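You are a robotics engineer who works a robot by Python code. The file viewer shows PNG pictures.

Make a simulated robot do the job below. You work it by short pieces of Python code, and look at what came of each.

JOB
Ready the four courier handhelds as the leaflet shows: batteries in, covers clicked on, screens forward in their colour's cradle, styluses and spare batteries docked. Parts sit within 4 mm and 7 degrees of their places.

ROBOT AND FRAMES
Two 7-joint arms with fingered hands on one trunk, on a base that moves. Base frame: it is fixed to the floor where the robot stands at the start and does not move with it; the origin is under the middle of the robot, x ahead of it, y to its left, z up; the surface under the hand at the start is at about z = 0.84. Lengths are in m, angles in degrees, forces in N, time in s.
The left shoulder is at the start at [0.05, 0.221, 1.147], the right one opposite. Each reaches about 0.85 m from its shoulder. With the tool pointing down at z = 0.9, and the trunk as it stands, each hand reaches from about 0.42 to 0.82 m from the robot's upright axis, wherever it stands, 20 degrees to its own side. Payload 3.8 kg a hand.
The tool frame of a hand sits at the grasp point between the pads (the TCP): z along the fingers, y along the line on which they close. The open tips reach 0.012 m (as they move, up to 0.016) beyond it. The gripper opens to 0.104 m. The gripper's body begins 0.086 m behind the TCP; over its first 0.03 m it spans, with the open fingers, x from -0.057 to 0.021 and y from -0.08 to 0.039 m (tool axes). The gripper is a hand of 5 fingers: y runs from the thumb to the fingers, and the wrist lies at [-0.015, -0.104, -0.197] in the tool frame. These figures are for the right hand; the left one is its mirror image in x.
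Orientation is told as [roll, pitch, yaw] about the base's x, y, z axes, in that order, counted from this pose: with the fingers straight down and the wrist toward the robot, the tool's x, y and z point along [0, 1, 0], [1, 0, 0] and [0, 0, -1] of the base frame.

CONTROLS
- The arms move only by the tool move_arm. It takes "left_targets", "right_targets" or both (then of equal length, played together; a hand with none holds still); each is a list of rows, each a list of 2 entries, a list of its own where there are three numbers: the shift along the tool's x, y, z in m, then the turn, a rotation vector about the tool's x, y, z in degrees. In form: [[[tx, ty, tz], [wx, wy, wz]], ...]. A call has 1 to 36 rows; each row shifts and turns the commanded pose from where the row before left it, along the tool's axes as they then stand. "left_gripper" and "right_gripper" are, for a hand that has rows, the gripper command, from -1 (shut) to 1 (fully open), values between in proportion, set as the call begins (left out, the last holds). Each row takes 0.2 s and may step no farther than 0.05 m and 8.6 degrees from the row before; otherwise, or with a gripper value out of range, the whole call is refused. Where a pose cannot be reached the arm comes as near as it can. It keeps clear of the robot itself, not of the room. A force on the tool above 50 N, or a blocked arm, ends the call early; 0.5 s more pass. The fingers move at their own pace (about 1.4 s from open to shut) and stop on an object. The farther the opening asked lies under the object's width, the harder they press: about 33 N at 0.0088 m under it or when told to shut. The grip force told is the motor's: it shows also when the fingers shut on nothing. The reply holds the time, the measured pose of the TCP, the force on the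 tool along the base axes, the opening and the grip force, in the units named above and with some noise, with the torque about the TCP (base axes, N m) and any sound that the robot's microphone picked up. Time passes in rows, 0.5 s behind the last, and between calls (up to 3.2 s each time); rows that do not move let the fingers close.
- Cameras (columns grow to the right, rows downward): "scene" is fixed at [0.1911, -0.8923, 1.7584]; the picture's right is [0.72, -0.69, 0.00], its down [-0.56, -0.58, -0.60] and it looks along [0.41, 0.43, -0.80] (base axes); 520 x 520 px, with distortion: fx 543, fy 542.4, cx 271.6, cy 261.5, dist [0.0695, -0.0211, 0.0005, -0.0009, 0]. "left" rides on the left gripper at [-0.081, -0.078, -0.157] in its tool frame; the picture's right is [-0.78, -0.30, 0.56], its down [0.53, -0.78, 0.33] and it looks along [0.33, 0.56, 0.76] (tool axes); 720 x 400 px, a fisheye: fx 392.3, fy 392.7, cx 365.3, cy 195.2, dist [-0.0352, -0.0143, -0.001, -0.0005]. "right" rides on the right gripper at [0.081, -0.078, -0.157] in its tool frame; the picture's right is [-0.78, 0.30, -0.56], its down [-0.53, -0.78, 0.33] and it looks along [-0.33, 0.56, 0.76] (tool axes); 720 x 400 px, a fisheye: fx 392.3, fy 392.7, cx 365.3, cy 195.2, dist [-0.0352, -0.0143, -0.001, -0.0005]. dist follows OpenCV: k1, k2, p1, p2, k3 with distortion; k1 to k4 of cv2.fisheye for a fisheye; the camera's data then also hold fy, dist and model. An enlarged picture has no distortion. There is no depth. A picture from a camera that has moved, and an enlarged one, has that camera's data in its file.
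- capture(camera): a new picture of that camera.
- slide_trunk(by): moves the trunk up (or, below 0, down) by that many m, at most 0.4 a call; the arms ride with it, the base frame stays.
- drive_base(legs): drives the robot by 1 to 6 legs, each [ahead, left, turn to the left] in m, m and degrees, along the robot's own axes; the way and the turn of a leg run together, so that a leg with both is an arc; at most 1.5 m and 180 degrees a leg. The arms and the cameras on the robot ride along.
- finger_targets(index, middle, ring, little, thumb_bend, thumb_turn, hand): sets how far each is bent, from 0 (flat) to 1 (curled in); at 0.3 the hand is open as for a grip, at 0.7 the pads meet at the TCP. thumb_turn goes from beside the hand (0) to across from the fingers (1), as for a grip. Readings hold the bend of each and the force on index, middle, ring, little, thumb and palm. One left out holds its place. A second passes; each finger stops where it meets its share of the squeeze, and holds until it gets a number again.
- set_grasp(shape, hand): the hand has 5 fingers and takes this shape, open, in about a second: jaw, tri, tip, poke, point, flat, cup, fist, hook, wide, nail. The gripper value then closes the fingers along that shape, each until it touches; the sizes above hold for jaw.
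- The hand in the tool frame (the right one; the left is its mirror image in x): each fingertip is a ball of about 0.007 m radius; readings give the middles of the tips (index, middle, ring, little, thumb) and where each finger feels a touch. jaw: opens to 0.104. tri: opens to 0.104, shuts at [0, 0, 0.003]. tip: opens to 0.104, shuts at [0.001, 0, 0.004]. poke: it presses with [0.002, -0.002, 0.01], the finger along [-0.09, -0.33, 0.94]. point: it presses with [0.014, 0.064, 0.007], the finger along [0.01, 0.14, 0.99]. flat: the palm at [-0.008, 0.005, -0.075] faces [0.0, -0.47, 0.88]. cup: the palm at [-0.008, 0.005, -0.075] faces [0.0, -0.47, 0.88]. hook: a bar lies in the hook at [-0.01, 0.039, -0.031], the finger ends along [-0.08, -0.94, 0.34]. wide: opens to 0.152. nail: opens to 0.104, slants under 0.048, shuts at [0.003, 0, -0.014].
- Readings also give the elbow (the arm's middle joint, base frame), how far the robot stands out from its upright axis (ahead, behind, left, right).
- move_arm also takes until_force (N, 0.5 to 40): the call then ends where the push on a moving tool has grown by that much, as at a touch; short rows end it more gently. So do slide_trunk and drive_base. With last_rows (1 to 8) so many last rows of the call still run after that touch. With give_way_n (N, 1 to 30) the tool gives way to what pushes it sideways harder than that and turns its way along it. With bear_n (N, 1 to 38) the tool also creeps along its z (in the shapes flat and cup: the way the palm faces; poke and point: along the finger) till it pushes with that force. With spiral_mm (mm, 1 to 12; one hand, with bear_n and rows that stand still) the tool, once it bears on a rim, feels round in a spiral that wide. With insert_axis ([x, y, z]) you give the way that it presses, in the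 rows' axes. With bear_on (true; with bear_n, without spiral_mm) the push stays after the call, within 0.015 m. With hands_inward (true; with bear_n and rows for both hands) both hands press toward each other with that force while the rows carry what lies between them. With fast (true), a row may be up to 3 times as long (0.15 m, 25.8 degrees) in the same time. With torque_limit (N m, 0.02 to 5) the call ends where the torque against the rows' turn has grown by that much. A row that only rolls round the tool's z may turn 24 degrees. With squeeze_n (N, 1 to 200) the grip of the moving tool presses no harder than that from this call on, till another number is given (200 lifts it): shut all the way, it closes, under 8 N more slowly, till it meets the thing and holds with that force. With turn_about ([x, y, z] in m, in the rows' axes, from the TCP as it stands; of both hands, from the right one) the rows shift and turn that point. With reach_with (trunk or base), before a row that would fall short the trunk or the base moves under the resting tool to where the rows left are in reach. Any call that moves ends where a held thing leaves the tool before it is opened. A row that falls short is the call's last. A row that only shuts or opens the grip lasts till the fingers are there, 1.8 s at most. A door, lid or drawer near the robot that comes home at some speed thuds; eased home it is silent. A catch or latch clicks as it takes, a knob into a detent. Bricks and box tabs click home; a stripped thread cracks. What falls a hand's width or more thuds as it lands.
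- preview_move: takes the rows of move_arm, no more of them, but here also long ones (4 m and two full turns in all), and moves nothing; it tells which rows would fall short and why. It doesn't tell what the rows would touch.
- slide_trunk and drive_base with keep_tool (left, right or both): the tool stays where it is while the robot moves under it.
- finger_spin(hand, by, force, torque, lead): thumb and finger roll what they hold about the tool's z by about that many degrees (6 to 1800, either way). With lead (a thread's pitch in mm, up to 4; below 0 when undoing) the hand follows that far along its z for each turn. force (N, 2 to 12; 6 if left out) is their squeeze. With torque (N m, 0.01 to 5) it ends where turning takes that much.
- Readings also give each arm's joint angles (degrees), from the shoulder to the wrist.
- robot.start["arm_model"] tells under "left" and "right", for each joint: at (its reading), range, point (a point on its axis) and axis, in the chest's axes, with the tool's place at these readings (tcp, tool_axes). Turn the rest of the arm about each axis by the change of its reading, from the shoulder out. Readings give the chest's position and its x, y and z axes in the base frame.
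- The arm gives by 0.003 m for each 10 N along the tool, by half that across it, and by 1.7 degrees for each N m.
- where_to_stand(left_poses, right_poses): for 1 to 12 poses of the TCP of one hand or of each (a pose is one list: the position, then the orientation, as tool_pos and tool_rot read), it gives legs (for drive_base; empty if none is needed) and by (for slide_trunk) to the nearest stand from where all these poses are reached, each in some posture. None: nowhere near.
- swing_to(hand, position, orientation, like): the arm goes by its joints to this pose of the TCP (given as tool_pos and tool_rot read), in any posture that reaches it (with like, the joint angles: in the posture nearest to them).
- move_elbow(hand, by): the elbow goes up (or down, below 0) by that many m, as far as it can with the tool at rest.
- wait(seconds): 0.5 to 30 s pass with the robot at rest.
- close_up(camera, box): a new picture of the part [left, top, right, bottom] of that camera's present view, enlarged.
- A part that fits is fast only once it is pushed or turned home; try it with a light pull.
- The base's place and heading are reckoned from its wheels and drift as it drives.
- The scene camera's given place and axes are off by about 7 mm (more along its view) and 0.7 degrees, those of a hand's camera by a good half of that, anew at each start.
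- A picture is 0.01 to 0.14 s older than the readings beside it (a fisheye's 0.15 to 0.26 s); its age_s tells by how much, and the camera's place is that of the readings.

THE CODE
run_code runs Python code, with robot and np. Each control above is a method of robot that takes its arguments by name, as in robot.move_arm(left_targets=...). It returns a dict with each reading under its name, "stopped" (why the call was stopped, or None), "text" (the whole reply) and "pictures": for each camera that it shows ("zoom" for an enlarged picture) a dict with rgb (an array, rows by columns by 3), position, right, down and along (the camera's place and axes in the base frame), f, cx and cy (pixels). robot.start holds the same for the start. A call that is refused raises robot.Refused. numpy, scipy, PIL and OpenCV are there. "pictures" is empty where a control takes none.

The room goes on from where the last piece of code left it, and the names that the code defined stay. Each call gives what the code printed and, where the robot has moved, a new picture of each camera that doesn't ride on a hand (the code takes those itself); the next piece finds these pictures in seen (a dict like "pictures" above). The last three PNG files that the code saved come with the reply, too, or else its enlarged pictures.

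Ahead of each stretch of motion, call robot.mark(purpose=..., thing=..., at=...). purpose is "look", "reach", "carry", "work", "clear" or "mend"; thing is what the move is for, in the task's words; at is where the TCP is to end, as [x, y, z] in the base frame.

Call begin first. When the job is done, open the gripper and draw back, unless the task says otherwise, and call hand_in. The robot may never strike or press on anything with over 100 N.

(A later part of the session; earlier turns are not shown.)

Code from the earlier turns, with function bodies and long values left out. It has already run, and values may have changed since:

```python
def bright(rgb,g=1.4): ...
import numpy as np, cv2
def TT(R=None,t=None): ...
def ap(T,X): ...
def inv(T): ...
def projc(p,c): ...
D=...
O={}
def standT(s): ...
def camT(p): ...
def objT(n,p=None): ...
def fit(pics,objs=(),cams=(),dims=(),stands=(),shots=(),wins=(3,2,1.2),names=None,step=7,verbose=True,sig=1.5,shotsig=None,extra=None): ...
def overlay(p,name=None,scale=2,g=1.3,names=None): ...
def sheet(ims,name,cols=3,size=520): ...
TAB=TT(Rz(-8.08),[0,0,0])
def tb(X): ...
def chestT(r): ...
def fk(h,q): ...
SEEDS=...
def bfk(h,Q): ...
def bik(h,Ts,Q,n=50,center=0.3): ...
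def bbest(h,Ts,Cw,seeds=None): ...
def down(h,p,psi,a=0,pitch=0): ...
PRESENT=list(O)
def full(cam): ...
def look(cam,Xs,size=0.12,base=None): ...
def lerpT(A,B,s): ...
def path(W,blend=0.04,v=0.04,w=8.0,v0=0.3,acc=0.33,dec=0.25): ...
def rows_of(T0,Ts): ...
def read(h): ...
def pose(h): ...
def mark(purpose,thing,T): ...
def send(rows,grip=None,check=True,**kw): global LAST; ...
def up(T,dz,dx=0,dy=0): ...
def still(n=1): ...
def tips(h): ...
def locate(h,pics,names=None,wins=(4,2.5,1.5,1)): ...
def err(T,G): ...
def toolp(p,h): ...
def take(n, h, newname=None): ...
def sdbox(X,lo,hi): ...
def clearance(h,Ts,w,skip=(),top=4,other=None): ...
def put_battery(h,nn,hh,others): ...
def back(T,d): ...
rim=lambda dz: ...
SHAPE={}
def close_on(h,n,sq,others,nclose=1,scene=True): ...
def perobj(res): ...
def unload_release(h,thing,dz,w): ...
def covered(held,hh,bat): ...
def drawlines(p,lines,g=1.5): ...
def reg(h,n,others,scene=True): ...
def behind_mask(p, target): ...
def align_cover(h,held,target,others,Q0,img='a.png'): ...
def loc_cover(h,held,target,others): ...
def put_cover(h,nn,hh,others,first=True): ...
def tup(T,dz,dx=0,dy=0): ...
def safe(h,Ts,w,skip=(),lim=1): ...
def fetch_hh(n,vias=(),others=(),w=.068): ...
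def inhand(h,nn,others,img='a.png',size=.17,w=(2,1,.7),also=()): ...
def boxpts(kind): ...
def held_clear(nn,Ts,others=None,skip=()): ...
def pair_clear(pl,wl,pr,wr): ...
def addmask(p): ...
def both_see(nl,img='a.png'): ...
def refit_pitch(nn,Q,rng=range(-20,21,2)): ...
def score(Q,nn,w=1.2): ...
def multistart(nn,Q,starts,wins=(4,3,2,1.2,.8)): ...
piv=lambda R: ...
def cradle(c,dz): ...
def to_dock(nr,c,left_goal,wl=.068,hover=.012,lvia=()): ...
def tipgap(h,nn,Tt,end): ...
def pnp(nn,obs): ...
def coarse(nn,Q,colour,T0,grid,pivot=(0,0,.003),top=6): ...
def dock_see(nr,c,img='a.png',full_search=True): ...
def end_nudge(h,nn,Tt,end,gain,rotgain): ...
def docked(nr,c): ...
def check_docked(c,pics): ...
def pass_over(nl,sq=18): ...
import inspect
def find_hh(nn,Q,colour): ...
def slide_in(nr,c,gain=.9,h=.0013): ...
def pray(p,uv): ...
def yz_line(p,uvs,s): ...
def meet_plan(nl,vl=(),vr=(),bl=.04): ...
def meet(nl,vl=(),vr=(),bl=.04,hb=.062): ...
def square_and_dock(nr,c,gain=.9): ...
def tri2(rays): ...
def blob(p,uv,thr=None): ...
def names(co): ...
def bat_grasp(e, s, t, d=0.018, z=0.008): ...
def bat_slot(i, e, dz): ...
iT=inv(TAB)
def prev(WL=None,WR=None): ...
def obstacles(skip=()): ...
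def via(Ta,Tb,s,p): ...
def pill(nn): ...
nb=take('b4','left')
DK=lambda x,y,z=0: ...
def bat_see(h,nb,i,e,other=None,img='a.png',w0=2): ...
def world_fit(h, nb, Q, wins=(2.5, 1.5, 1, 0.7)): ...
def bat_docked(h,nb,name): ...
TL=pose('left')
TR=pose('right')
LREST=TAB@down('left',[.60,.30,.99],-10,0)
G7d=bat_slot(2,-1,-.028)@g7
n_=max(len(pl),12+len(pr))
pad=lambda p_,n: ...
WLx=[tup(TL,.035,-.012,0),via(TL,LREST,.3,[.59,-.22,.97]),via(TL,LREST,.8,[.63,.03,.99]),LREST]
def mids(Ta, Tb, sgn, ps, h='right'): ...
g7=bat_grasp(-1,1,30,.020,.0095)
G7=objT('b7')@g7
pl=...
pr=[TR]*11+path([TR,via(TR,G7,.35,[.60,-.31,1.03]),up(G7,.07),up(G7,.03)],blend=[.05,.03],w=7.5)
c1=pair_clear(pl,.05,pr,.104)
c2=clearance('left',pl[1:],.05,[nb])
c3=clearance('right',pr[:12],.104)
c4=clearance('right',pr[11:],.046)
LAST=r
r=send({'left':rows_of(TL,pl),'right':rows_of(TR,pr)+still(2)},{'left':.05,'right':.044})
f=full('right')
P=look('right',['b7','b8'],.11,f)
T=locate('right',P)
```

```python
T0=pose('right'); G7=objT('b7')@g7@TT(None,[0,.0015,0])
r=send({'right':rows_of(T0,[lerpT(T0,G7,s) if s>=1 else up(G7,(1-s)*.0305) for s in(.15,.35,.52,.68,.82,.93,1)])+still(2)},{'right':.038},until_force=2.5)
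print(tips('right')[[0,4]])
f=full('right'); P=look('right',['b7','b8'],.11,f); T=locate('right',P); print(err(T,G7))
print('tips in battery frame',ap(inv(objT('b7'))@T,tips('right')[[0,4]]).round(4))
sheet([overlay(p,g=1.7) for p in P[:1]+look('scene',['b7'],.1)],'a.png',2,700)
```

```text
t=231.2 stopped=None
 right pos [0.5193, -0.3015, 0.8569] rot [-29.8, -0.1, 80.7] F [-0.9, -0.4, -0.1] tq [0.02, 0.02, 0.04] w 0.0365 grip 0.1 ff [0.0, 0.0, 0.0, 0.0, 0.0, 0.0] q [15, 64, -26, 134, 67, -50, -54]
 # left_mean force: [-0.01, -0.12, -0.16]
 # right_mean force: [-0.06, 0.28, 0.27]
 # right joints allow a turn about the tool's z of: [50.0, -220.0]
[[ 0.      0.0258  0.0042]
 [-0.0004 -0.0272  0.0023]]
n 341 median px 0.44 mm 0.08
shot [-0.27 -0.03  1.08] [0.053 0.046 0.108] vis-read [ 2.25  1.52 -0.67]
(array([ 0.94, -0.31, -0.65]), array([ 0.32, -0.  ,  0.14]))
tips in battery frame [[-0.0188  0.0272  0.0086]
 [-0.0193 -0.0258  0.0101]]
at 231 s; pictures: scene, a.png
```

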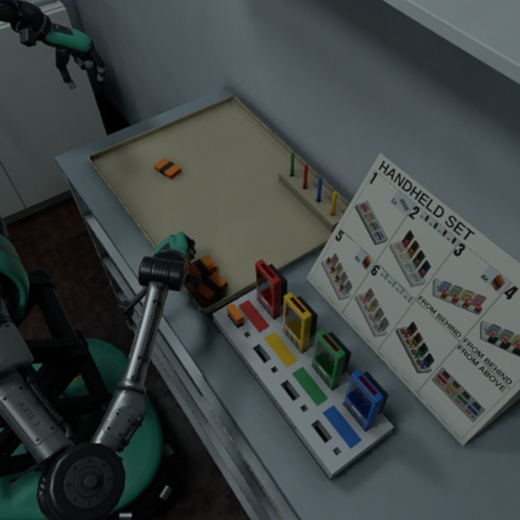

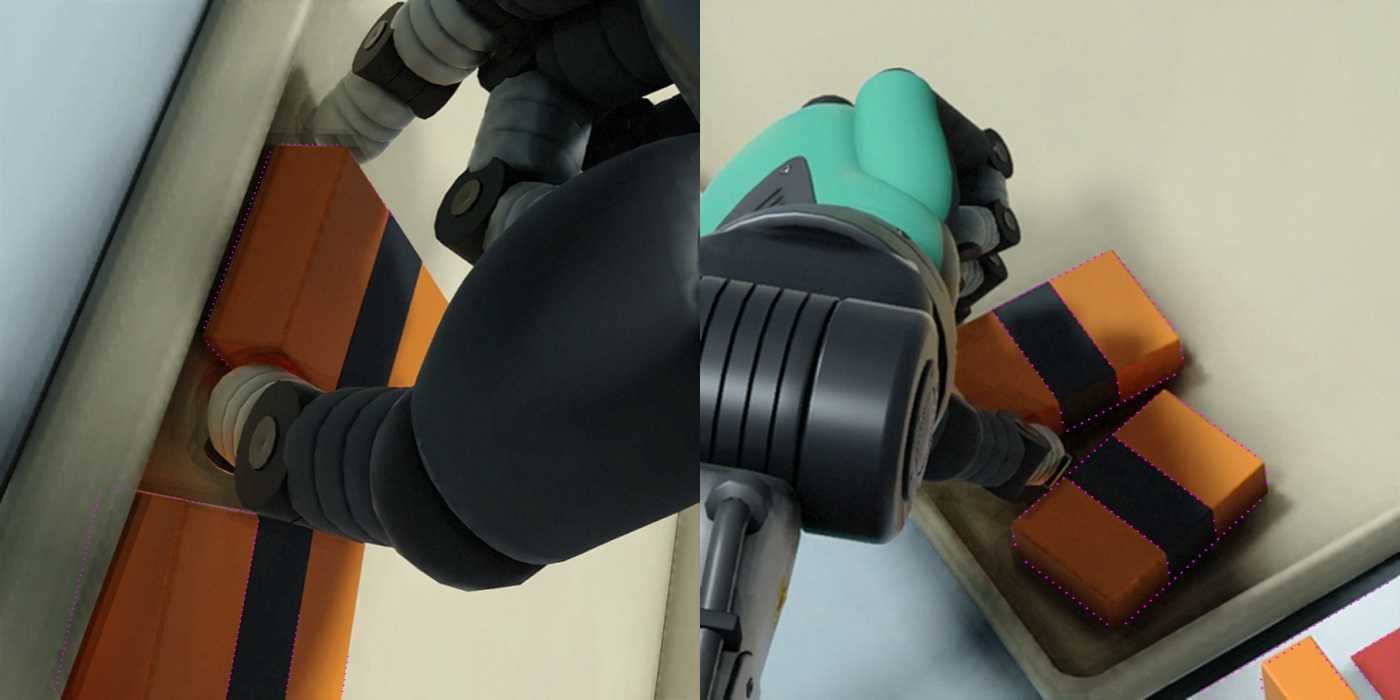

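```python
def bat_close(h,n,others):
    r=send({h:still(1)},{h:0.0},check=False,squeeze_n=14)
    f=full(h); P=look(h,[n]+list(others),.11,f)
    for p in P: p['skip']=[n]
    if others: locate(h,P)
    nb=take(n,h); Q=look(h,[nb],.1,f)
    res=fit(Q,objs=[nb],names=[nb],wins=(3,2,1,.7)); print('moved',err(pose(h)@O[nb]['T'],objT(n)))
    print('tips in battery frame',ap(inv(O[nb]['T']),tips(h)[[0,4]]).round(4)); sheet([overlay(p,g=1.7) for p in Q+look('scene',[nb],.1)],'a.png',2,600)
    return nb
nb=bat_close('right','b7',['b8'])
TR=pose('right'); Gh=bat_slot(3,-1,.007)@inv(O[nb]['T']); print((iT@Gh)[:3].round(3))
pr=path([TR,up(TR,.05),TAB@down('right',[.55,-.36,.975],30,0),TAB@down('right',[.535,-.52,.98],-40,-25),up(Gh,.03),Gh],blend=[.025,.06,.06,.025],w=7.5)
print(len(pr),clearance('right',pr[3:],.036),held_clear(nb,pr[3:],('left',[pose('left')]*len(pr[3:]),.05)))
print(robot.preview_move(right_targets=rows_of(TR,pr))['text'].split('\n')[0])
```

```text
t=232.3 stopped=None
 right pos [0.5193, -0.3017, 0.8569] rot [-29.8, -0.1, 80.7] F [-0.2, 0.3, 0.1] tq [-0.01, 0.01, 0.03] w 0.0307 grip 14.1 ff [13.5, 0.0, 0.0, 0.0, 13.5, 0.0] q [15, 64, -26, 134, 67, -50, -54]
 # left_mean force: [0.05, 0.08, 0.0]
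 # right_mean force: [0.0, -0.33, 0.21]
 # right_touch: [[0.0011, 0.0181, 0.0037], -, -, -, [0.0003, -0.0183, 0.0028]]
 # right joints allow a turn about the tool's z of: [50.0, -220.0]
n 259 median px 0.32 mm 0.05
shot [-0.34  0.    1.08] [ 0.017 -0.033 -0.048] vis-read [ 2.21  1.4  -0.81]
n 42 median px 0.10 mm 0.01
moved (array([ 1.09,  0.89, -0.02]), array([-2.41, -5.08, -0.83]))
tips in battery frame [[-0.0205  0.0212  0.0111]
 [-0.0192 -0.0234  0.0107]]
[[ 0.416 -0.032  0.909  0.554]
 [ 0.001 -0.999 -0.036 -0.646]
 [ 0.909  0.016 -0.416  0.936]]
31 {'redD': 15.8, 'dock': 31.4, 'yellowD': 33.1, 's0D': 48.0} {'dock': 7.0, 's0D': 22.5, 'redD': 27.9, 'top': 43.1}
every row is in reach
at 232 s; pictures: scene, a.png
```

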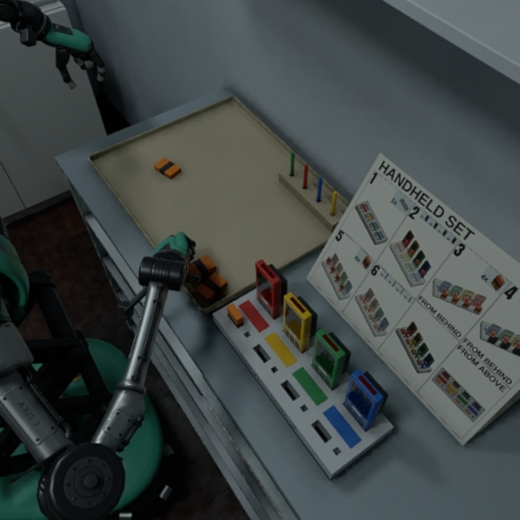

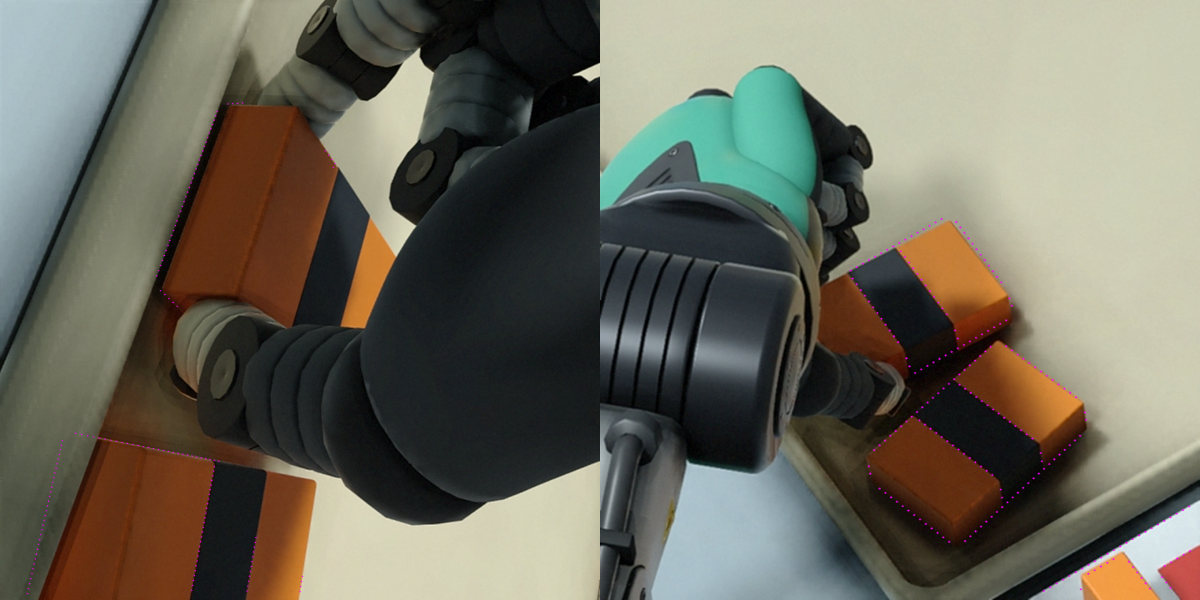

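```python
O[nb]['T']=inv(pose('right'))@objT('b7')
Q=look('right',[nb],.1)+look('scene',[nb],.1)
p=Q[0]; print(type(p['mask']),p['mask'].shape,p['mask'].dtype,p['mask'].min(),p['mask'].max(),type(p['md']),getattr(p['md'],'shape',None))
m=p['mask']; m8=(m>0).astype(np.uint8)*255
im=bright(p['rgb'],1.8).copy(); im[m>0]=(im[m>0]*.6+np.array([0,0,100])).astype(np.uint8)
sheet([im,overlay(Q[1],g=1.7)],'a.png',2,720)
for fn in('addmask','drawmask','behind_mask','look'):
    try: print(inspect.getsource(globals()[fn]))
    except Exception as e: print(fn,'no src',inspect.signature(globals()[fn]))
```

```text
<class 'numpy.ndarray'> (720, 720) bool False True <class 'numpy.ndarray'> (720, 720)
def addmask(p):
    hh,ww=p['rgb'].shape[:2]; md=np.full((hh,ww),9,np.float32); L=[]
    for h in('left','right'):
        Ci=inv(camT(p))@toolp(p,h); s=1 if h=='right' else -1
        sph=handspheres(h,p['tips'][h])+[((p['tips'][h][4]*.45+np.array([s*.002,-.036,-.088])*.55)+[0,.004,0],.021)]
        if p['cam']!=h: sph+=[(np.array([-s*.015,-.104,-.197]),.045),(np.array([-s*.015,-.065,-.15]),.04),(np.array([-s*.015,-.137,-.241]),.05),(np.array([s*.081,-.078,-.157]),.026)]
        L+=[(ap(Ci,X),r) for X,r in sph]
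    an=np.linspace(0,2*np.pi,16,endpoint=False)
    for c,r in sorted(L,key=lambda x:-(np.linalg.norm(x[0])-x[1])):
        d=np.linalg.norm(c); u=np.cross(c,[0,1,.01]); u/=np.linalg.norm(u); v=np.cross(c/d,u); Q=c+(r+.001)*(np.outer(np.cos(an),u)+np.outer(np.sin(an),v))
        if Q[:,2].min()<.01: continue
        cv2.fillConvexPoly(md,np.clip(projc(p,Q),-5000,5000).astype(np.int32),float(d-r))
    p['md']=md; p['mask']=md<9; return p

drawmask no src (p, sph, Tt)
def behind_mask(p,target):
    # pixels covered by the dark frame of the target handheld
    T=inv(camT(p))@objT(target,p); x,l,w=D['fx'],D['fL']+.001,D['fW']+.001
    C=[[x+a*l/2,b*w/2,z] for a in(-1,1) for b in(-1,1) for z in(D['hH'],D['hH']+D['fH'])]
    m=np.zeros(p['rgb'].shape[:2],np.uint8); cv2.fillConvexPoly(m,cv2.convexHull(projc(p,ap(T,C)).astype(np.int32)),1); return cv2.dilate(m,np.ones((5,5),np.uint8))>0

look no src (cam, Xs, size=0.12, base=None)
at 232 s; pictures: a.png
```

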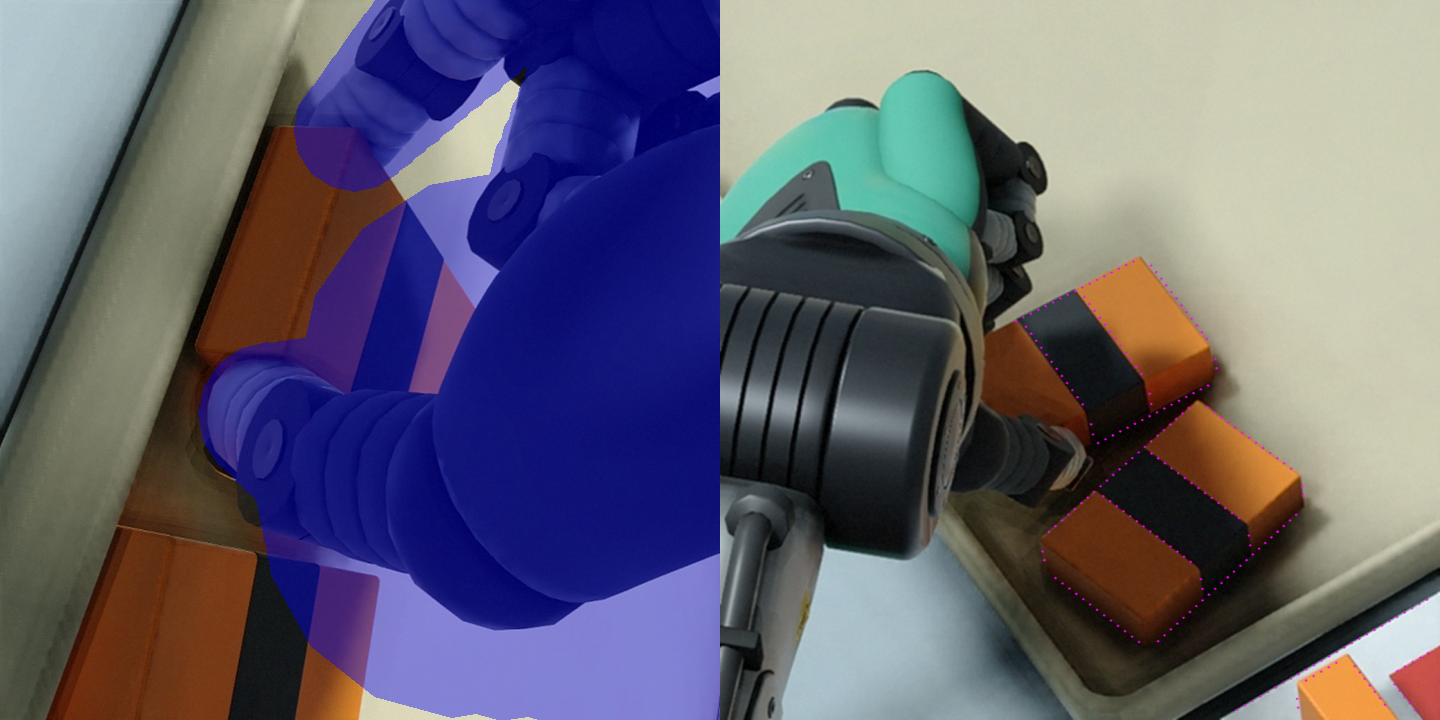

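```python
poly=np.array([(201,400),(222,366),(280,356),(332,384),(428,384),(441,330),(484,270),(461,247),(466,193),(491,163),(496,95),(520,76),(900,0),(900,560),(600,609),(500,639),(408,579),(298,549),(236,523),(228,480),(201,442)],float)
POLY=np.c_[(poly[:,0]-p['cx'])/p['f'],(poly[:,1]-p['cy'])/p['f'],np.ones(len(poly))]@(camT(p)[:3,:3].T@toolp(p,'right')[:3,:3])   # rays in the tool frame
def tight(p,h='right'):
    R_=camT(p)[:3,:3].T@toolp(p,h)[:3,:3]; uv=projc(p,POLY@R_.T); md=np.full(p['rgb'].shape[:2],9,np.float32); cv2.fillPoly(md,[uv.round().astype(np.int32)],0.05); p['md']=md; p['mask']=md<9; return p
Q[0]=tight(Q[0])
res=fit(Q,objs=[nb],names=[nb],wins=(2.5,1.5,1,.7)); perobj(res); print('moved',err(pose('right')@O[nb]['T'],objT('b7')))
print('tips in battery frame',ap(inv(O[nb]['T']),tips('right')[[0,4]]).round(4)); sheet([overlay(p_,g=1.7) for p_ in Q],'a.png',2,700)
TR=pose('right'); Gh=bat_slot(3,-1,.007)@inv(O[nb]['T']); print((iT@Gh)[:3].round(3))
pr=path([TR,up(TR,.05),TAB@down('right',[.545,-.36,.975],30,0),TAB@down('right',[.535,-.52,.98],-40,-25),up(Gh,.03),Gh],blend=[.025,.06,.06,.025],w=7.5)
print(len(pr),clearance('right',pr[3:],.036),held_clear(nb,pr[3:],('left',[pose('left')]*len(pr[3:]),.05)))
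```

```text
n 174 median px 0.38 mm 0.07
{('right', 'b7h'): (117, 0.06), ('scene', 'b7h'): (57, 0.13)}
moved (array([-0.79,  0.13,  0.39]), array([-0.54,  0.23,  0.23]))
tips in battery frame [[-0.0194  0.0228  0.0083]
 [-0.0188 -0.0218  0.0088]]
[[ 0.502 -0.014  0.865  0.557]
 [-0.008 -1.    -0.012 -0.648]
 [ 0.865 -0.001 -0.502  0.935]]
31 {'redD': 19.2, 'dock': 34.5, 'yellowD': 37.1, 'greenD': 49.0} {'dock': 7.0, 's0D': 21.0, 'redD': 32.7, 'top': 43.1}
at 232 s; pictures: a.png
```

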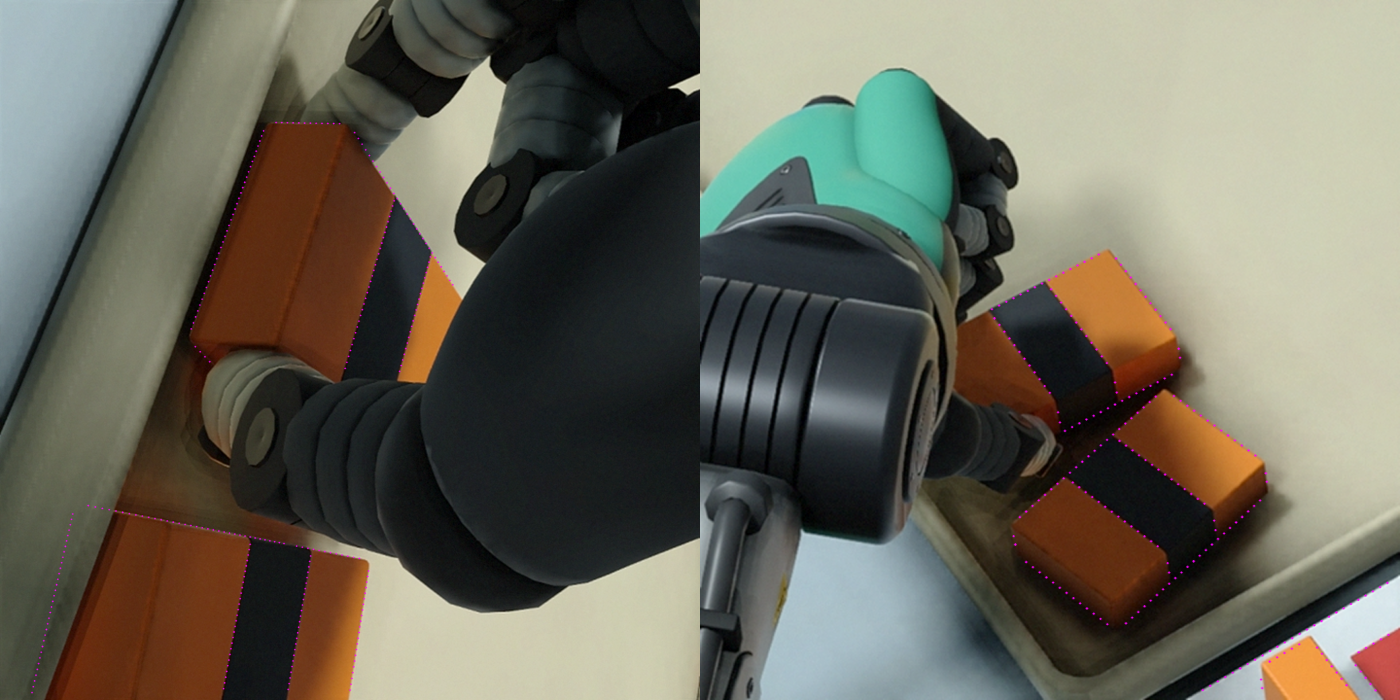

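```python
def bat_see(h,nb,i,e,img='a.png',w0=2.5,mask=None):
    y=(1.5-i)*D['dp']+D['bsy']; fl=full(h)
    Pl=look(h,[DK(-.04,y),DK(0,y+.08,.02),DK(0,y-.06,.02)],.14,fl)
    for p in Pl: p['skip']=[n for n in p['objs'] if n!='dock' and not n.endswith('D')]
    locate(h,Pl,wins=(6,4,2.5,1.5,1))
    for p in Pl: p['skip']=[]
    Ql=look(h,[nb],.1,fl); T1=O[nb]['T'].copy()
    if mask: Ql=[mask(p) for p in Ql]
    end=np.array([-e*D['bL']/2,0,D['bH']/2])
    res=fit(Ql,objs=[nb],names=[nb],wins=(w0,1.5,1,.7),verbose=False); perobj(res); print('slip',err(O[nb]['T'],T1)); tipgap(h,nb,bat_slot(i,e,0),end)
    Q=look('scene',[nb],.08)
    res=fit(Q+Ql,objs=[nb],names=[nb],wins=(2,1.2,.8,.6),verbose=False); perobj(res); d2,a2=tipgap(h,nb,bat_slot(i,e,0),end)
    if img: sheet([overlay(p,g=1.6) for p in Ql+Q],img,2,760)
    return d2,a2
mark('carry','spare battery into the dock',up(Gh,-.035))
r=send({'right':rows_of(TR,pr)+still(2)})
d,a=bat_see('right',nb,3,-1,mask=tight)
```

```text
t=239.2 stopped=None
 right pos [0.4609, -0.7207, 0.9384] rot [59.7, -0.4, -98.6] F [0.2, -0.6, -0.7] tq [0.0, 0.0, 0.02] w 0.0298 grip 14.1 ff [12.9, 0.0, 0.0, 0.0, 12.9, 0.0] q [-8, 12, 44, 127, 13, -56, 79]
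 # left_mean force: [0.2, -0.3, -0.17]
 # right_mean force: [-0.18, -0.29, -0.51]
 # right_touch: [[0.0009, 0.0182, 0.0037], -, -, -, [0.0005, -0.0182, 0.0028]]
 # right joints allow a turn about the tool's z of: [70.0, -340.0]
n 389 median px 0.19 mm 0.04
shot [ 0.43 -0.49 -1.91] [0.252 0.12  0.01 ] vis-read [-1.5   1.09 -1.08]
{('right', 'b7h'): (117, 0.03)}
slip (array([0.11, 0.72, 1.92]), array([-0.04,  0.88,  1.39]))
end off mm [ 0.02 -1.89  8.13] tilt deg [ 0.47 -0.69 -0.69]
{('scene', 'b7h'): (66, 0.04), ('right', 'b7h'): (117, 0.04)}
end off mm [-0.38 -1.34  9.13] tilt deg [ 0.42 -1.03 -0.61]
at 239 s; pictures: scene, a.png
```

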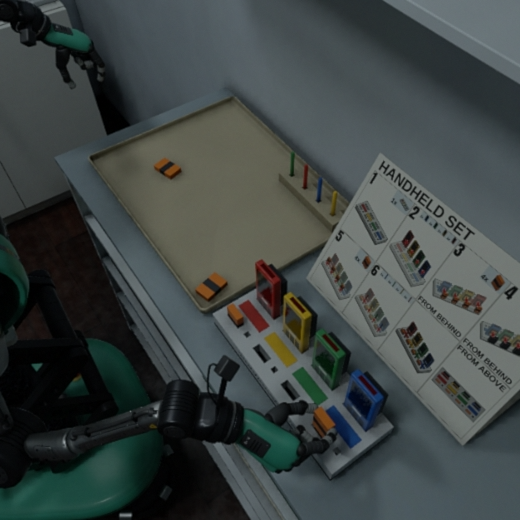

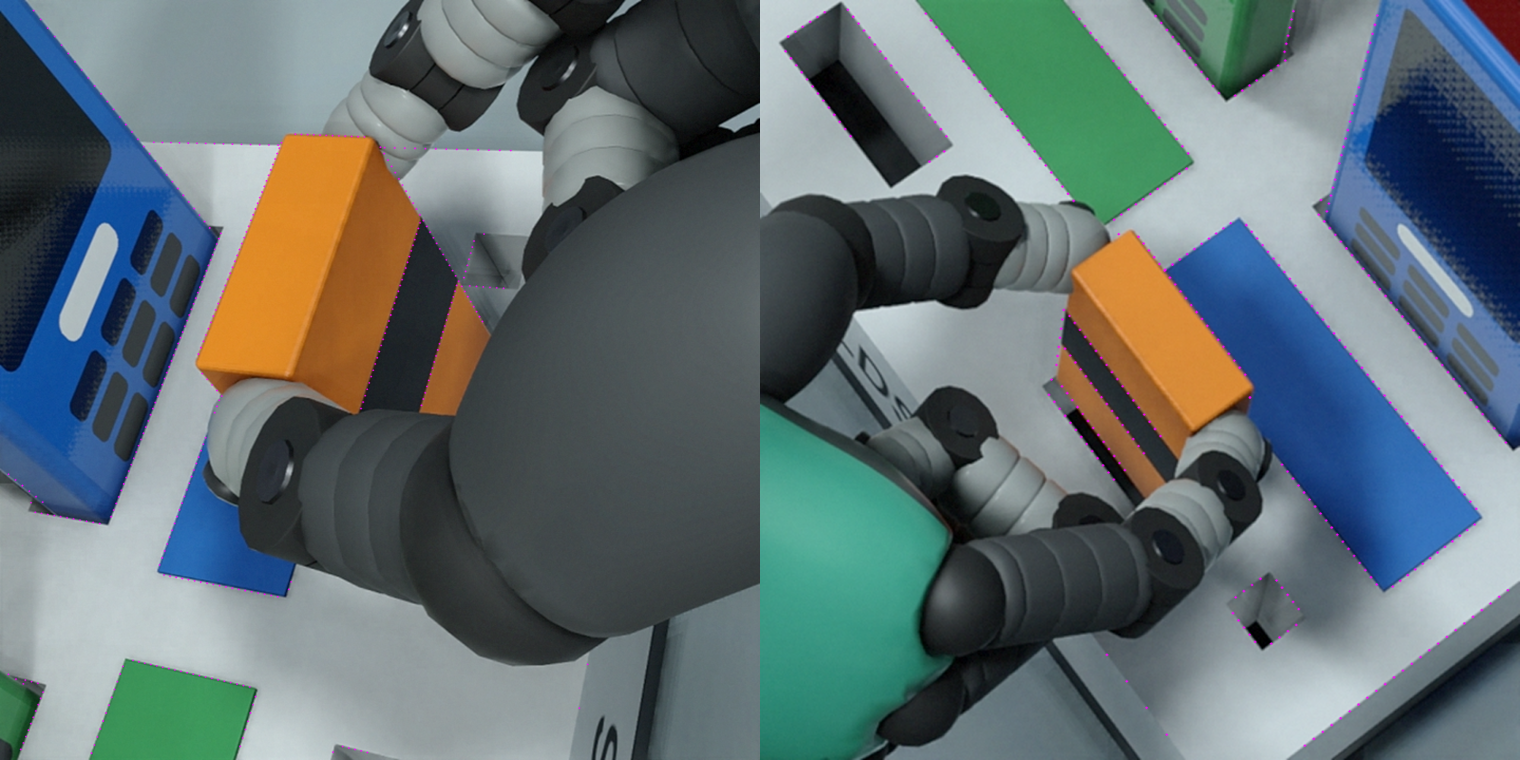

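```python
def bat_square(h,nb,i,e,dz=.0014,gain=.9,**kw):
    end=np.array([-e*D['bL']/2,0,D['bH']/2]); T0=pose(h); G=end_nudge(h,nb,bat_slot(i,e,dz),end,gain,.8)
    r=send({h:rows_of(T0,[lerpT(T0,G,.6),G])+still(2)},check=False)
    return bat_see(h,nb,i,e,**kw)
def bat_in(h,nb,i,e,d,gain=.8,uf=3):
    T0=pose(h); G=tup(T0,0,-gain*d[0]/1000,-gain*d[1]/1000); mark('carry','spare battery into the dock',up(G,-.028-d[2]/1000))
    r=send({h:rows_of(T0,[G]+[up(G,-d_) for d_ in(.0015,.004,.007,.012,.017,.022,.026,.029,.031,.033)])+still(1)},until_force=uf)
    print('went',tb(read(h)[:3,3])-tb(T0[:3,3])); return r
d,a=bat_square('right',nb,3,-1,mask=tight)
if max(abs(d[0]),abs(d[1]))<.75 and abs(a[2])<1.2:
    r=bat_in('right',nb,3,-1,d); d,a=bat_see('right',nb,3,-1,mask=tight)
```

```text
t=240.2 stopped=None
 right pos [0.4614, -0.718, 0.9289] rot [59.0, -0.6, -98.1] F [-0.1, -0.6, -0.3] tq [0.02, 0.01, 0.01] w 0.0302 grip 13.6 ff [13.5, 0.0, 0.0, 0.0, 13.6, 0.1] q [-8, 12, 44, 126, 13, -55, 79]
 # left_mean force: [0.16, 0.1, -0.26]
 # right_mean force: [-0.37, -0.2, -0.53]
 # right_touch: [[0.0013, 0.0177, 0.0036], -, -, -, [0.0007, -0.0176, 0.0027]]
 # right joints allow a turn about the tool's z of: [70.0, -340.0]
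n 911 median px 0.23 mm 0.06
shot [ 1.23 -1.14  0.33] [ 0.334  0.095 -0.111] vis-read [-1.51 -0.09  0.35]
{('right', 'b7h'): (117, 0.03)}
slip (array([-0.94,  0.69,  0.71]), array([ 0.25, -0.5 , -0.81]))
end off mm [-0.82 -0.89 -0.12] tilt deg [-0.29  0.17  0.5 ]
{('scene', 'b7h'): (64, 0.04), ('right', 'b7h'): (117, 0.03)}
end off mm [-1.08 -0.55  0.61] tilt deg [-0.4  -0.12  0.52]
at 240 s; pictures: scene, a.png
```

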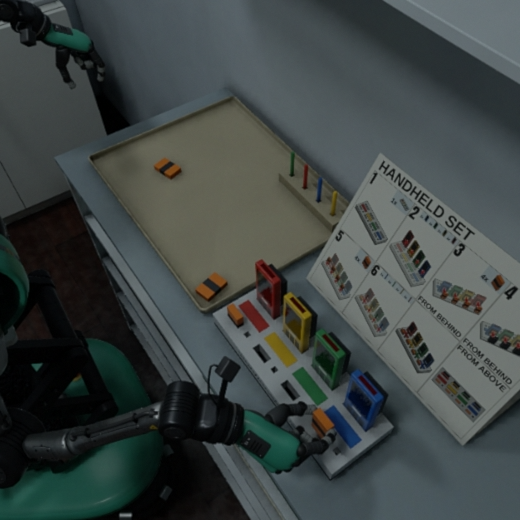

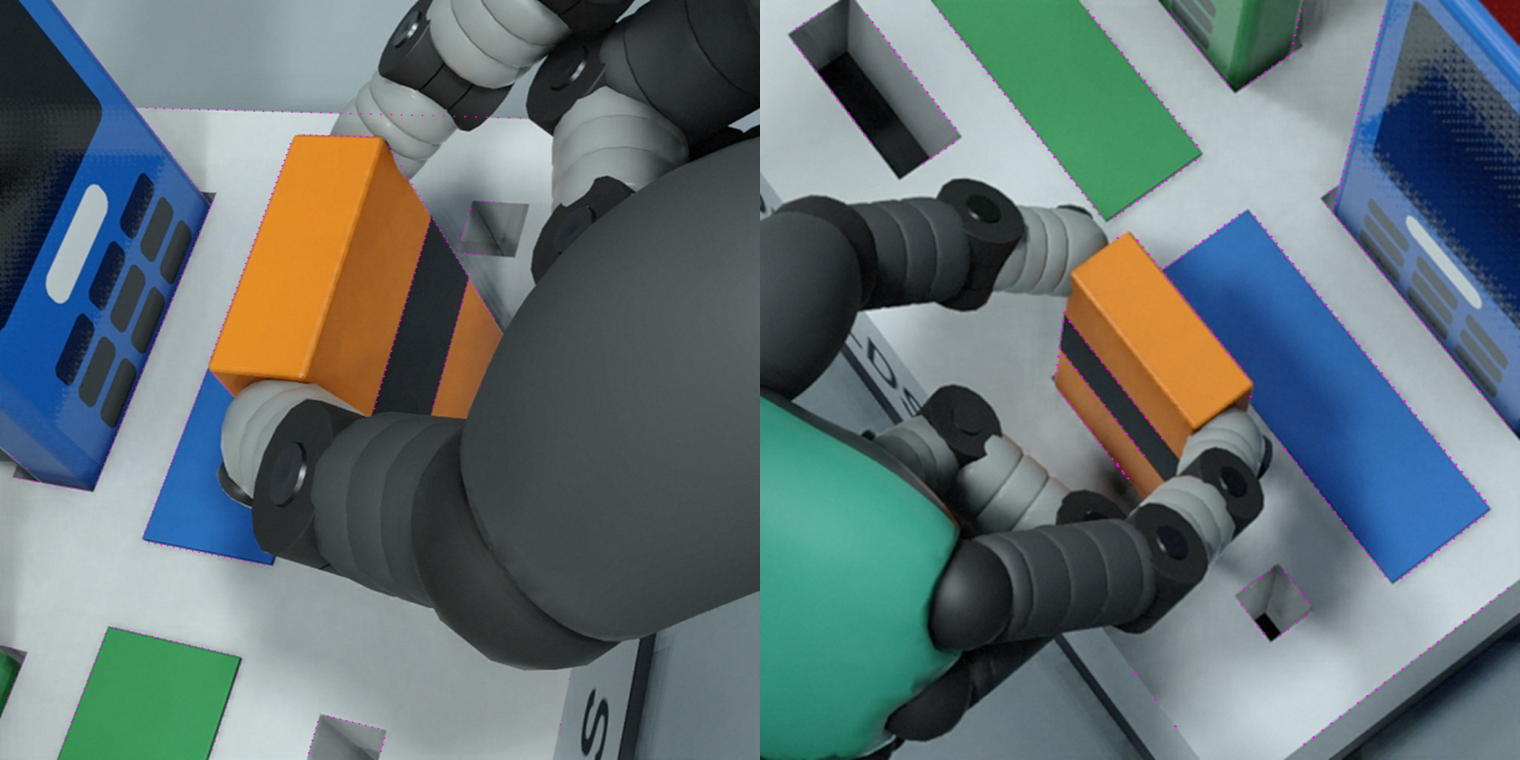

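```python
r=bat_in('right',nb,3,-1,d,gain=1.0); d,a=bat_see('right',nb,3,-1,mask=tight)
```

```text
t=243.0 stopped=stopped in row 12 (right hand): the force on the tool changed by as much as was asked; the commanded pose now lies on the row's line, as far along as the tool got
 right pos [0.4629, -0.718, 0.9024] rot [59.0, -0.6, -98.1] F [0.1, 0.0, 1.3] tq [0.02, 0.0, -0.04] w 0.0302 grip 14.0 ff [13.8, 0.0, 0.1, 0.0, 13.6, 0.0] q [-12, 12, 42, 124, 11, -49, 83]
 # right_touch: [[0.0012, 0.0181, 0.0041], -, -, -, [0.0006, -0.0181, 0.0036]]
 # right joints allow a turn about the tool's z of: [120.0, -340.0]
 # stopped in row 12 (right hand): the force on the tool changed by as much as was asked; the commanded pose now lies on the row's line, as far along as the tool got
went [ 0.003   0.0005 -0.0268]
n 1094 median px 0.27 mm 0.07
shot [ 0.97 -1.    0.32] [ 0.225  0.155 -0.034] vis-read [-1.83  0.4  -1.82]
{('right', 'b7h'): (88, 0.01)}
slip (array([0.53, 0.37, 0.55]), array([-0.38,  0.58,  0.21]))
end off mm [  1.02  -0.17 -27.97] tilt deg [-0.37 -0.65  0.12]
{('scene', 'b7h'): (35, 0.03), ('right', 'b7h'): (89, 0.02)}
end off mm [  0.88   0.22 -27.49] tilt deg [-0.24 -0.86  0.18]
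at 243 s; pictures: scene, a.png
```

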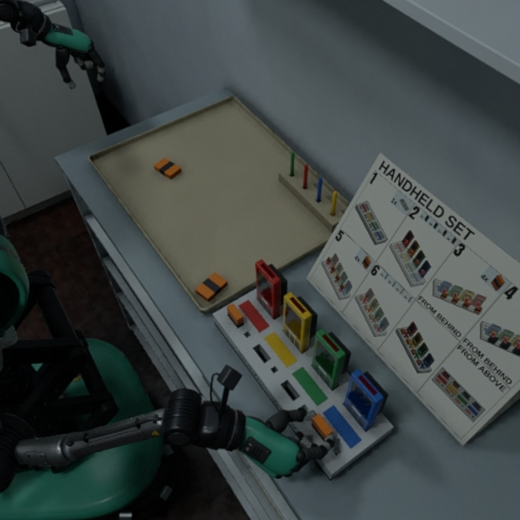

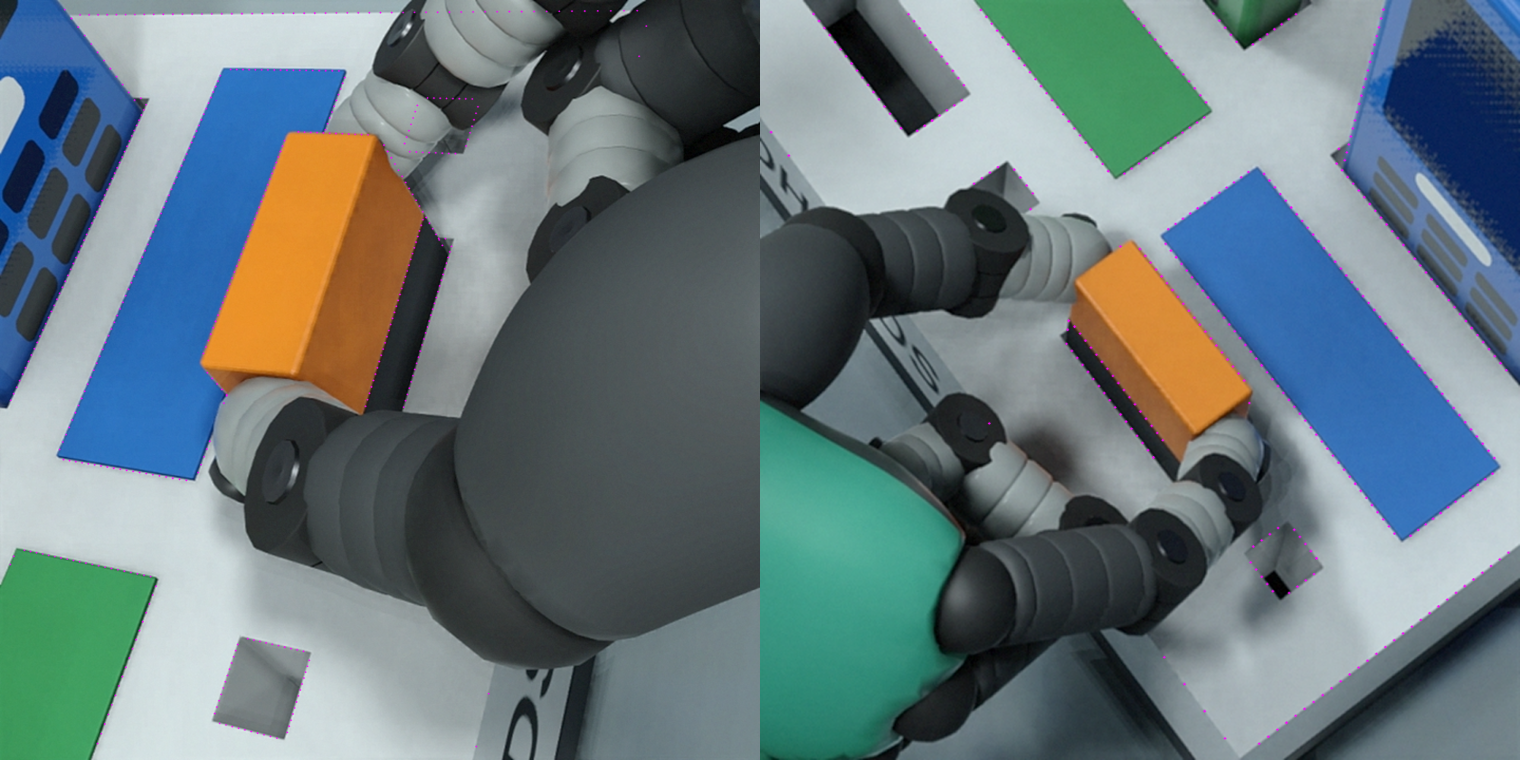

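```python
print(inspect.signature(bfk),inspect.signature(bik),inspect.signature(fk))
print([k for k in LAST if k.startswith('right')])
CW=inv(TAB)@standT(1)@chestT(LAST)
q=np.array(LAST['right_joints'] if 'right_joints' in LAST else [v for k,v in LAST.items() if k.startswith('right') and 'joint' in k and len(np.ravel(v))==7][0],float)
out=bfk('right',q[None]) if len(inspect.signature(bfk).parameters)==2 else None
print([np.shape(o) for o in out] if out is not None else None)
g8=bat_grasp(1,1,26,.019,.0095); G8=objT('b8')@g8
print(clearance('right',G8,.04,['b8']))
m,qs,pts=bbest('right',[iT@G8],CW,SEEDS['right'] if isinstance(SEEDS,dict) else SEEDS); print(m,qs.round(0),pts.round(3))
```

```text
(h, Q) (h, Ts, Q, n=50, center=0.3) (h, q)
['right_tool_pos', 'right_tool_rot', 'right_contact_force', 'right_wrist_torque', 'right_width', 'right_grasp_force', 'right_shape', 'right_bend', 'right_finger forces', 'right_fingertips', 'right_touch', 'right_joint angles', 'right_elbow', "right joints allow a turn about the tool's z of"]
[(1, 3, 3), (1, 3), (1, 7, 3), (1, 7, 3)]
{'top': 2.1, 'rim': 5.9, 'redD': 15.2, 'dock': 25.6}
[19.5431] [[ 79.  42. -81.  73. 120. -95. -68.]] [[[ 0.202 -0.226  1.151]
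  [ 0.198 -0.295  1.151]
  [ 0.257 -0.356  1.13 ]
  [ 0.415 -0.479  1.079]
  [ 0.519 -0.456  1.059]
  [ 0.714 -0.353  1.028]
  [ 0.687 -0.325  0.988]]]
at 243 s; pictures: none, as the robot has not moved
```

```python
def arm_pts(h,q=None):
    q=np.array(LAST[h+'_joint angles'],float) if q is None else q
    return ap(standT(1)@chestT(LAST),bfk(h,np.array(q)[None])[2][0])
def arm_clear(h,q=None,dz=0):
    P_=arm_pts(h,q); C=[];R_=[]
    for a_,b_,r0,r1 in((2,3,.05,.055),(3,4,.05,.04),(4,5,.026,.024)):
        for s in np.linspace(0,1,10): C.append(P_[a_]*(1-s)+P_[b_]*s); R_.append(r0*(1-s)+r1*s)
    C.append(P_[5]); R_.append(.045); C=np.array(C); R_=np.array(R_); C[:,2]+=dz; out={}
    for n,To,lo,hi in obstacles(()):
        out[n]=min(out.get(n,1e9),round(float((sdbox(ap(inv(To),C),np.array(lo),np.array(hi))-R_).min()*1000),1))
    return dict(sorted(out.items(),key=lambda x:x[1])[:4])
print(tb(arm_pts('right')).round(3),tb(ap(standT(1),LAST['right_elbow'])),arm_clear('right'))
bat_docked('right',nb,'s3D')
g8=bat_grasp(1,1,23,.019,.0095); G8=objT('b8')@g8; TR=pose('right')
pr=[TR]+path([TR,tup(TR,.04,-.012,0),TAB@down('right',[.535,-.53,.975],-30,-22),TAB@down('right',[.535,-.37,.985],45,-5),up(G8,.09),up(G8,.05)],blend=[.02,.06,.06,.03],w=7.8)
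c=clearance('right',pr[1:],.05,['s3D']); print(len(pr),c,clearance('right',pr[4:],.05)); assert min(c.values())>5
mark('reach','spare battery',G8)
r=send({'right':rows_of(TR,pr)+still(2)},{'right':.048})
print(arm_clear('right'),arm_clear('right',dz=-.05),tb(arm_pts('right')).round(3))
f=full('right'); P=look('right',['b8'],.11,f); T=locate('right',P); print(err(T,G8))
sheet([overlay(p,g=1.5) for p in P[:1]+look('scene',['b8'],.14)+look('scene',['s3D'],.12)],'a.png',3,600)
```

```text
[[ 0.202 -0.226  1.151]
 [ 0.198 -0.295  1.151]
 [ 0.168 -0.312  1.07 ]
 [ 0.121 -0.372  0.879]
 [ 0.206 -0.437  0.897]
 [ 0.381 -0.54   0.989]
 [ 0.418 -0.574  0.967]] [ 0.1234 -0.3727  0.8784] {'top': 239.3, 'rim': 397.8, 'shelf': 533.9, 'wall': 700.6}
32 {'redD': 10.6, 'dock': 21.6, 'yellowD': 33.4, 'rim': 36.2} {'redD': 10.6, 's3D': 33.3, 'yellowD': 33.4, 'rim': 36.2}
t=250.8 stopped=None
 right pos [0.5499, -0.3548, 0.9089] rot [22.9, -0.2, 96.3] F [0.1, -0.1, -0.3] tq [0.0, -0.01, 0.0] w 0.0474 grip 0.1 ff [0.0, 0.0, 0.0, 0.1, 0.0, 0.0] q [-64, 141, 50, 79, 153, -81, -81]
 # left_mean force: [-0.18, 0.44, 0.02]
 # right_mean force: [-0.25, 0.21, -0.5]
 # right joints allow a turn about the tool's z of: [160.0, -10.0]
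{'top': 194.7, 'shelf': 242.5, 'rim': 257.9, 'wall': 335.8} {'top': 144.7, 'rim': 223.5, 'shelf': 290.8, 'wall': 335.8} [[ 0.202 -0.226  1.151]
 [ 0.198 -0.295  1.151]
 [ 0.26  -0.353  1.173]
 [ 0.425 -0.471  1.209]
 [ 0.527 -0.449  1.176]
 [ 0.707 -0.355  1.084]
 [ 0.682 -0.327  1.043]]
n 176 median px 0.45 mm 0.08
shot [ 0.12 -0.85  0.71] [0.225 0.065 0.01 ] vis-read [-1.23  1.71 -2.29]
(array([ 1.04,  1.89, 49.53]), array([ 0.13, -0.02,  0.07]))
at 251 s; pictures: scene, a.png
```

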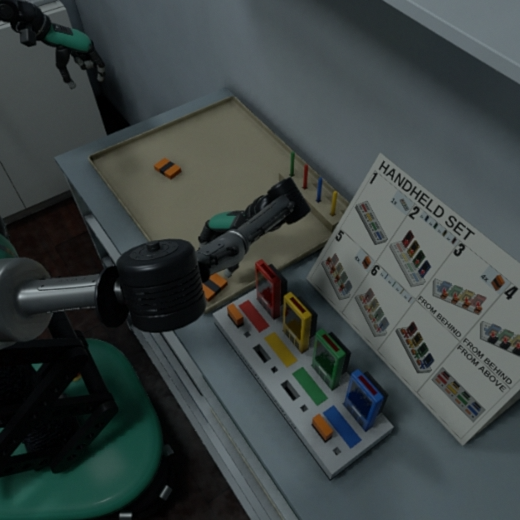

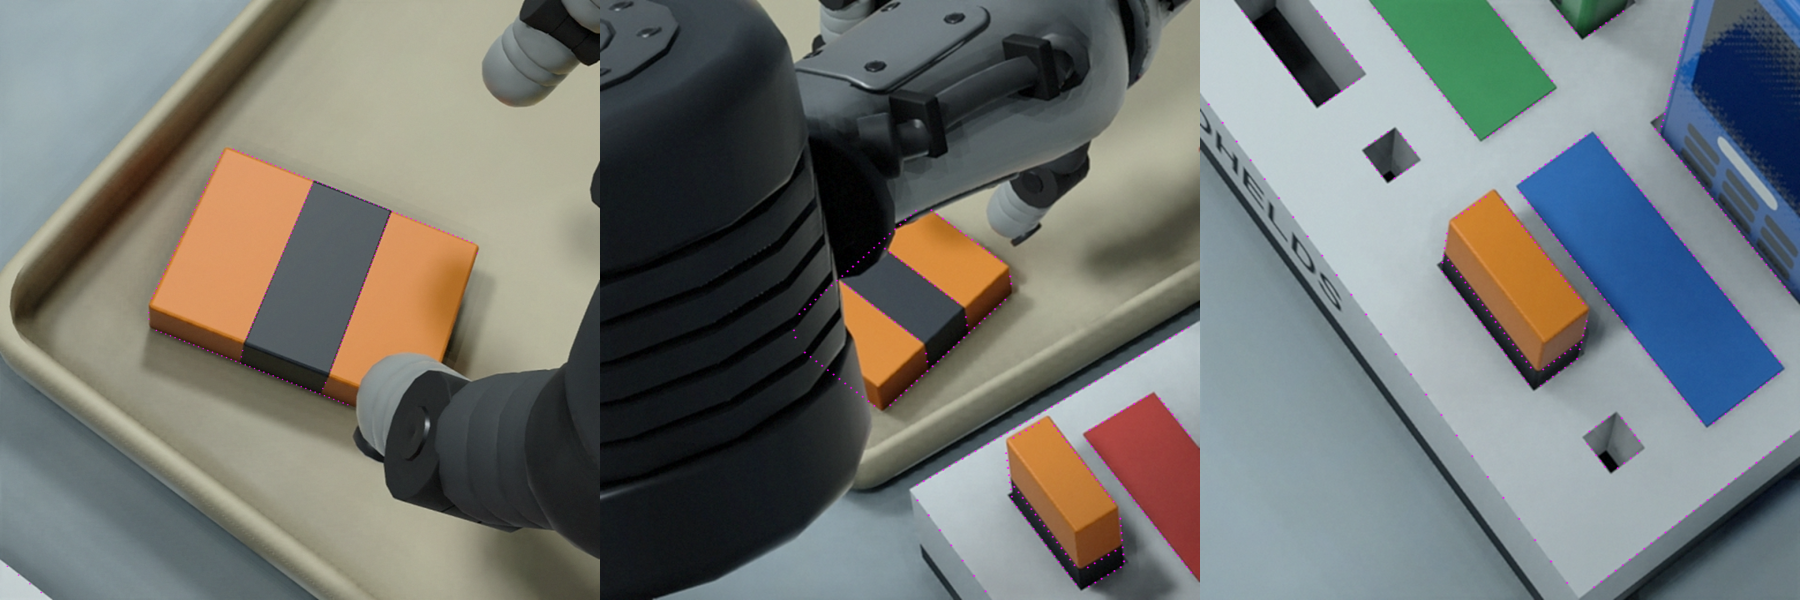

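```python
T0=pose('right'); G8=objT('b8')@g8@TT(None,[0,.001,0]); Gd=bat_slot(2,1,-.028)@g8
print(prev(None,[G8,up(G8,.05),via(G8,Gd,.45,[.55,-.37,.99]),up(Gd,.06),Gd])['text'].split('\n')[0])
def bat_down(h,G,w=.040):
    T0=pose(h); H_=T0[2,3]-G[2,3]
    ss=(.12,.32,.52,.7,.84,.94,1)
    r=send({h:rows_of(T0,[up(lerpT(T0,G,min(1,s*2.5)),0) if False else TT(G[:3,:3],np.r_[(T0[:2,3]+(G[:2,3]-T0[:2,3])*min(1,s*2)),G[2,3]+(1-s)*H_]) for s in ss])+still(1)},{h:w})
    return r
r=bat_down('right',G8)
if max(r['right_finger forces'])<3:
    nb=bat_close('right','b8',[])
```

```text
every row is in reach
t=252.5 stopped=None
 right pos [0.5469, -0.3561, 0.8585] rot [23.0, -0.1, 96.2] F [0.0, -0.7, -1.0] tq [-0.04, -0.03, 0.0] w 0.0396 grip 0.0 ff [0.1, 0.0, 0.0, 0.0, 0.0, 0.0] q [-68, 145, 44, 76, 156, -76, -88]
 # right joints allow a turn about the tool's z of: [60.0, 0.0]
t=253.8 stopped=None
 right pos [0.5472, -0.3562, 0.8586] rot [22.9, -0.1, 96.1] F [-1.1, 0.6, 0.1] tq [0.01, 0.02, 0.02] w 0.0311 grip 13.8 ff [12.6, 0.0, 0.0, 0.0, 12.6, 0.0] q [-68, 145, 44, 76, 156, -76, -88]
 # left_mean force: [-0.14, 0.13, -0.05]
 # right_mean force: [-0.18, -0.07, -0.01]
 # right_touch: [[0.0009, 0.0172, 0.0039], -, -, -, [-0.0003, -0.0176, 0.0036]]
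 # right joints allow a turn about the tool's z of: [60.0, 0.0]
n 178 median px 0.35 mm 0.05
moved (array([ 0.52, -2.09,  2.87]), array([ 1.2 , -1.43, -0.1 ]))
tips in battery frame [[ 0.017   0.0229  0.0069]
 [ 0.0184 -0.0217  0.009 ]]
at 254 s; pictures: scene, a.png
```

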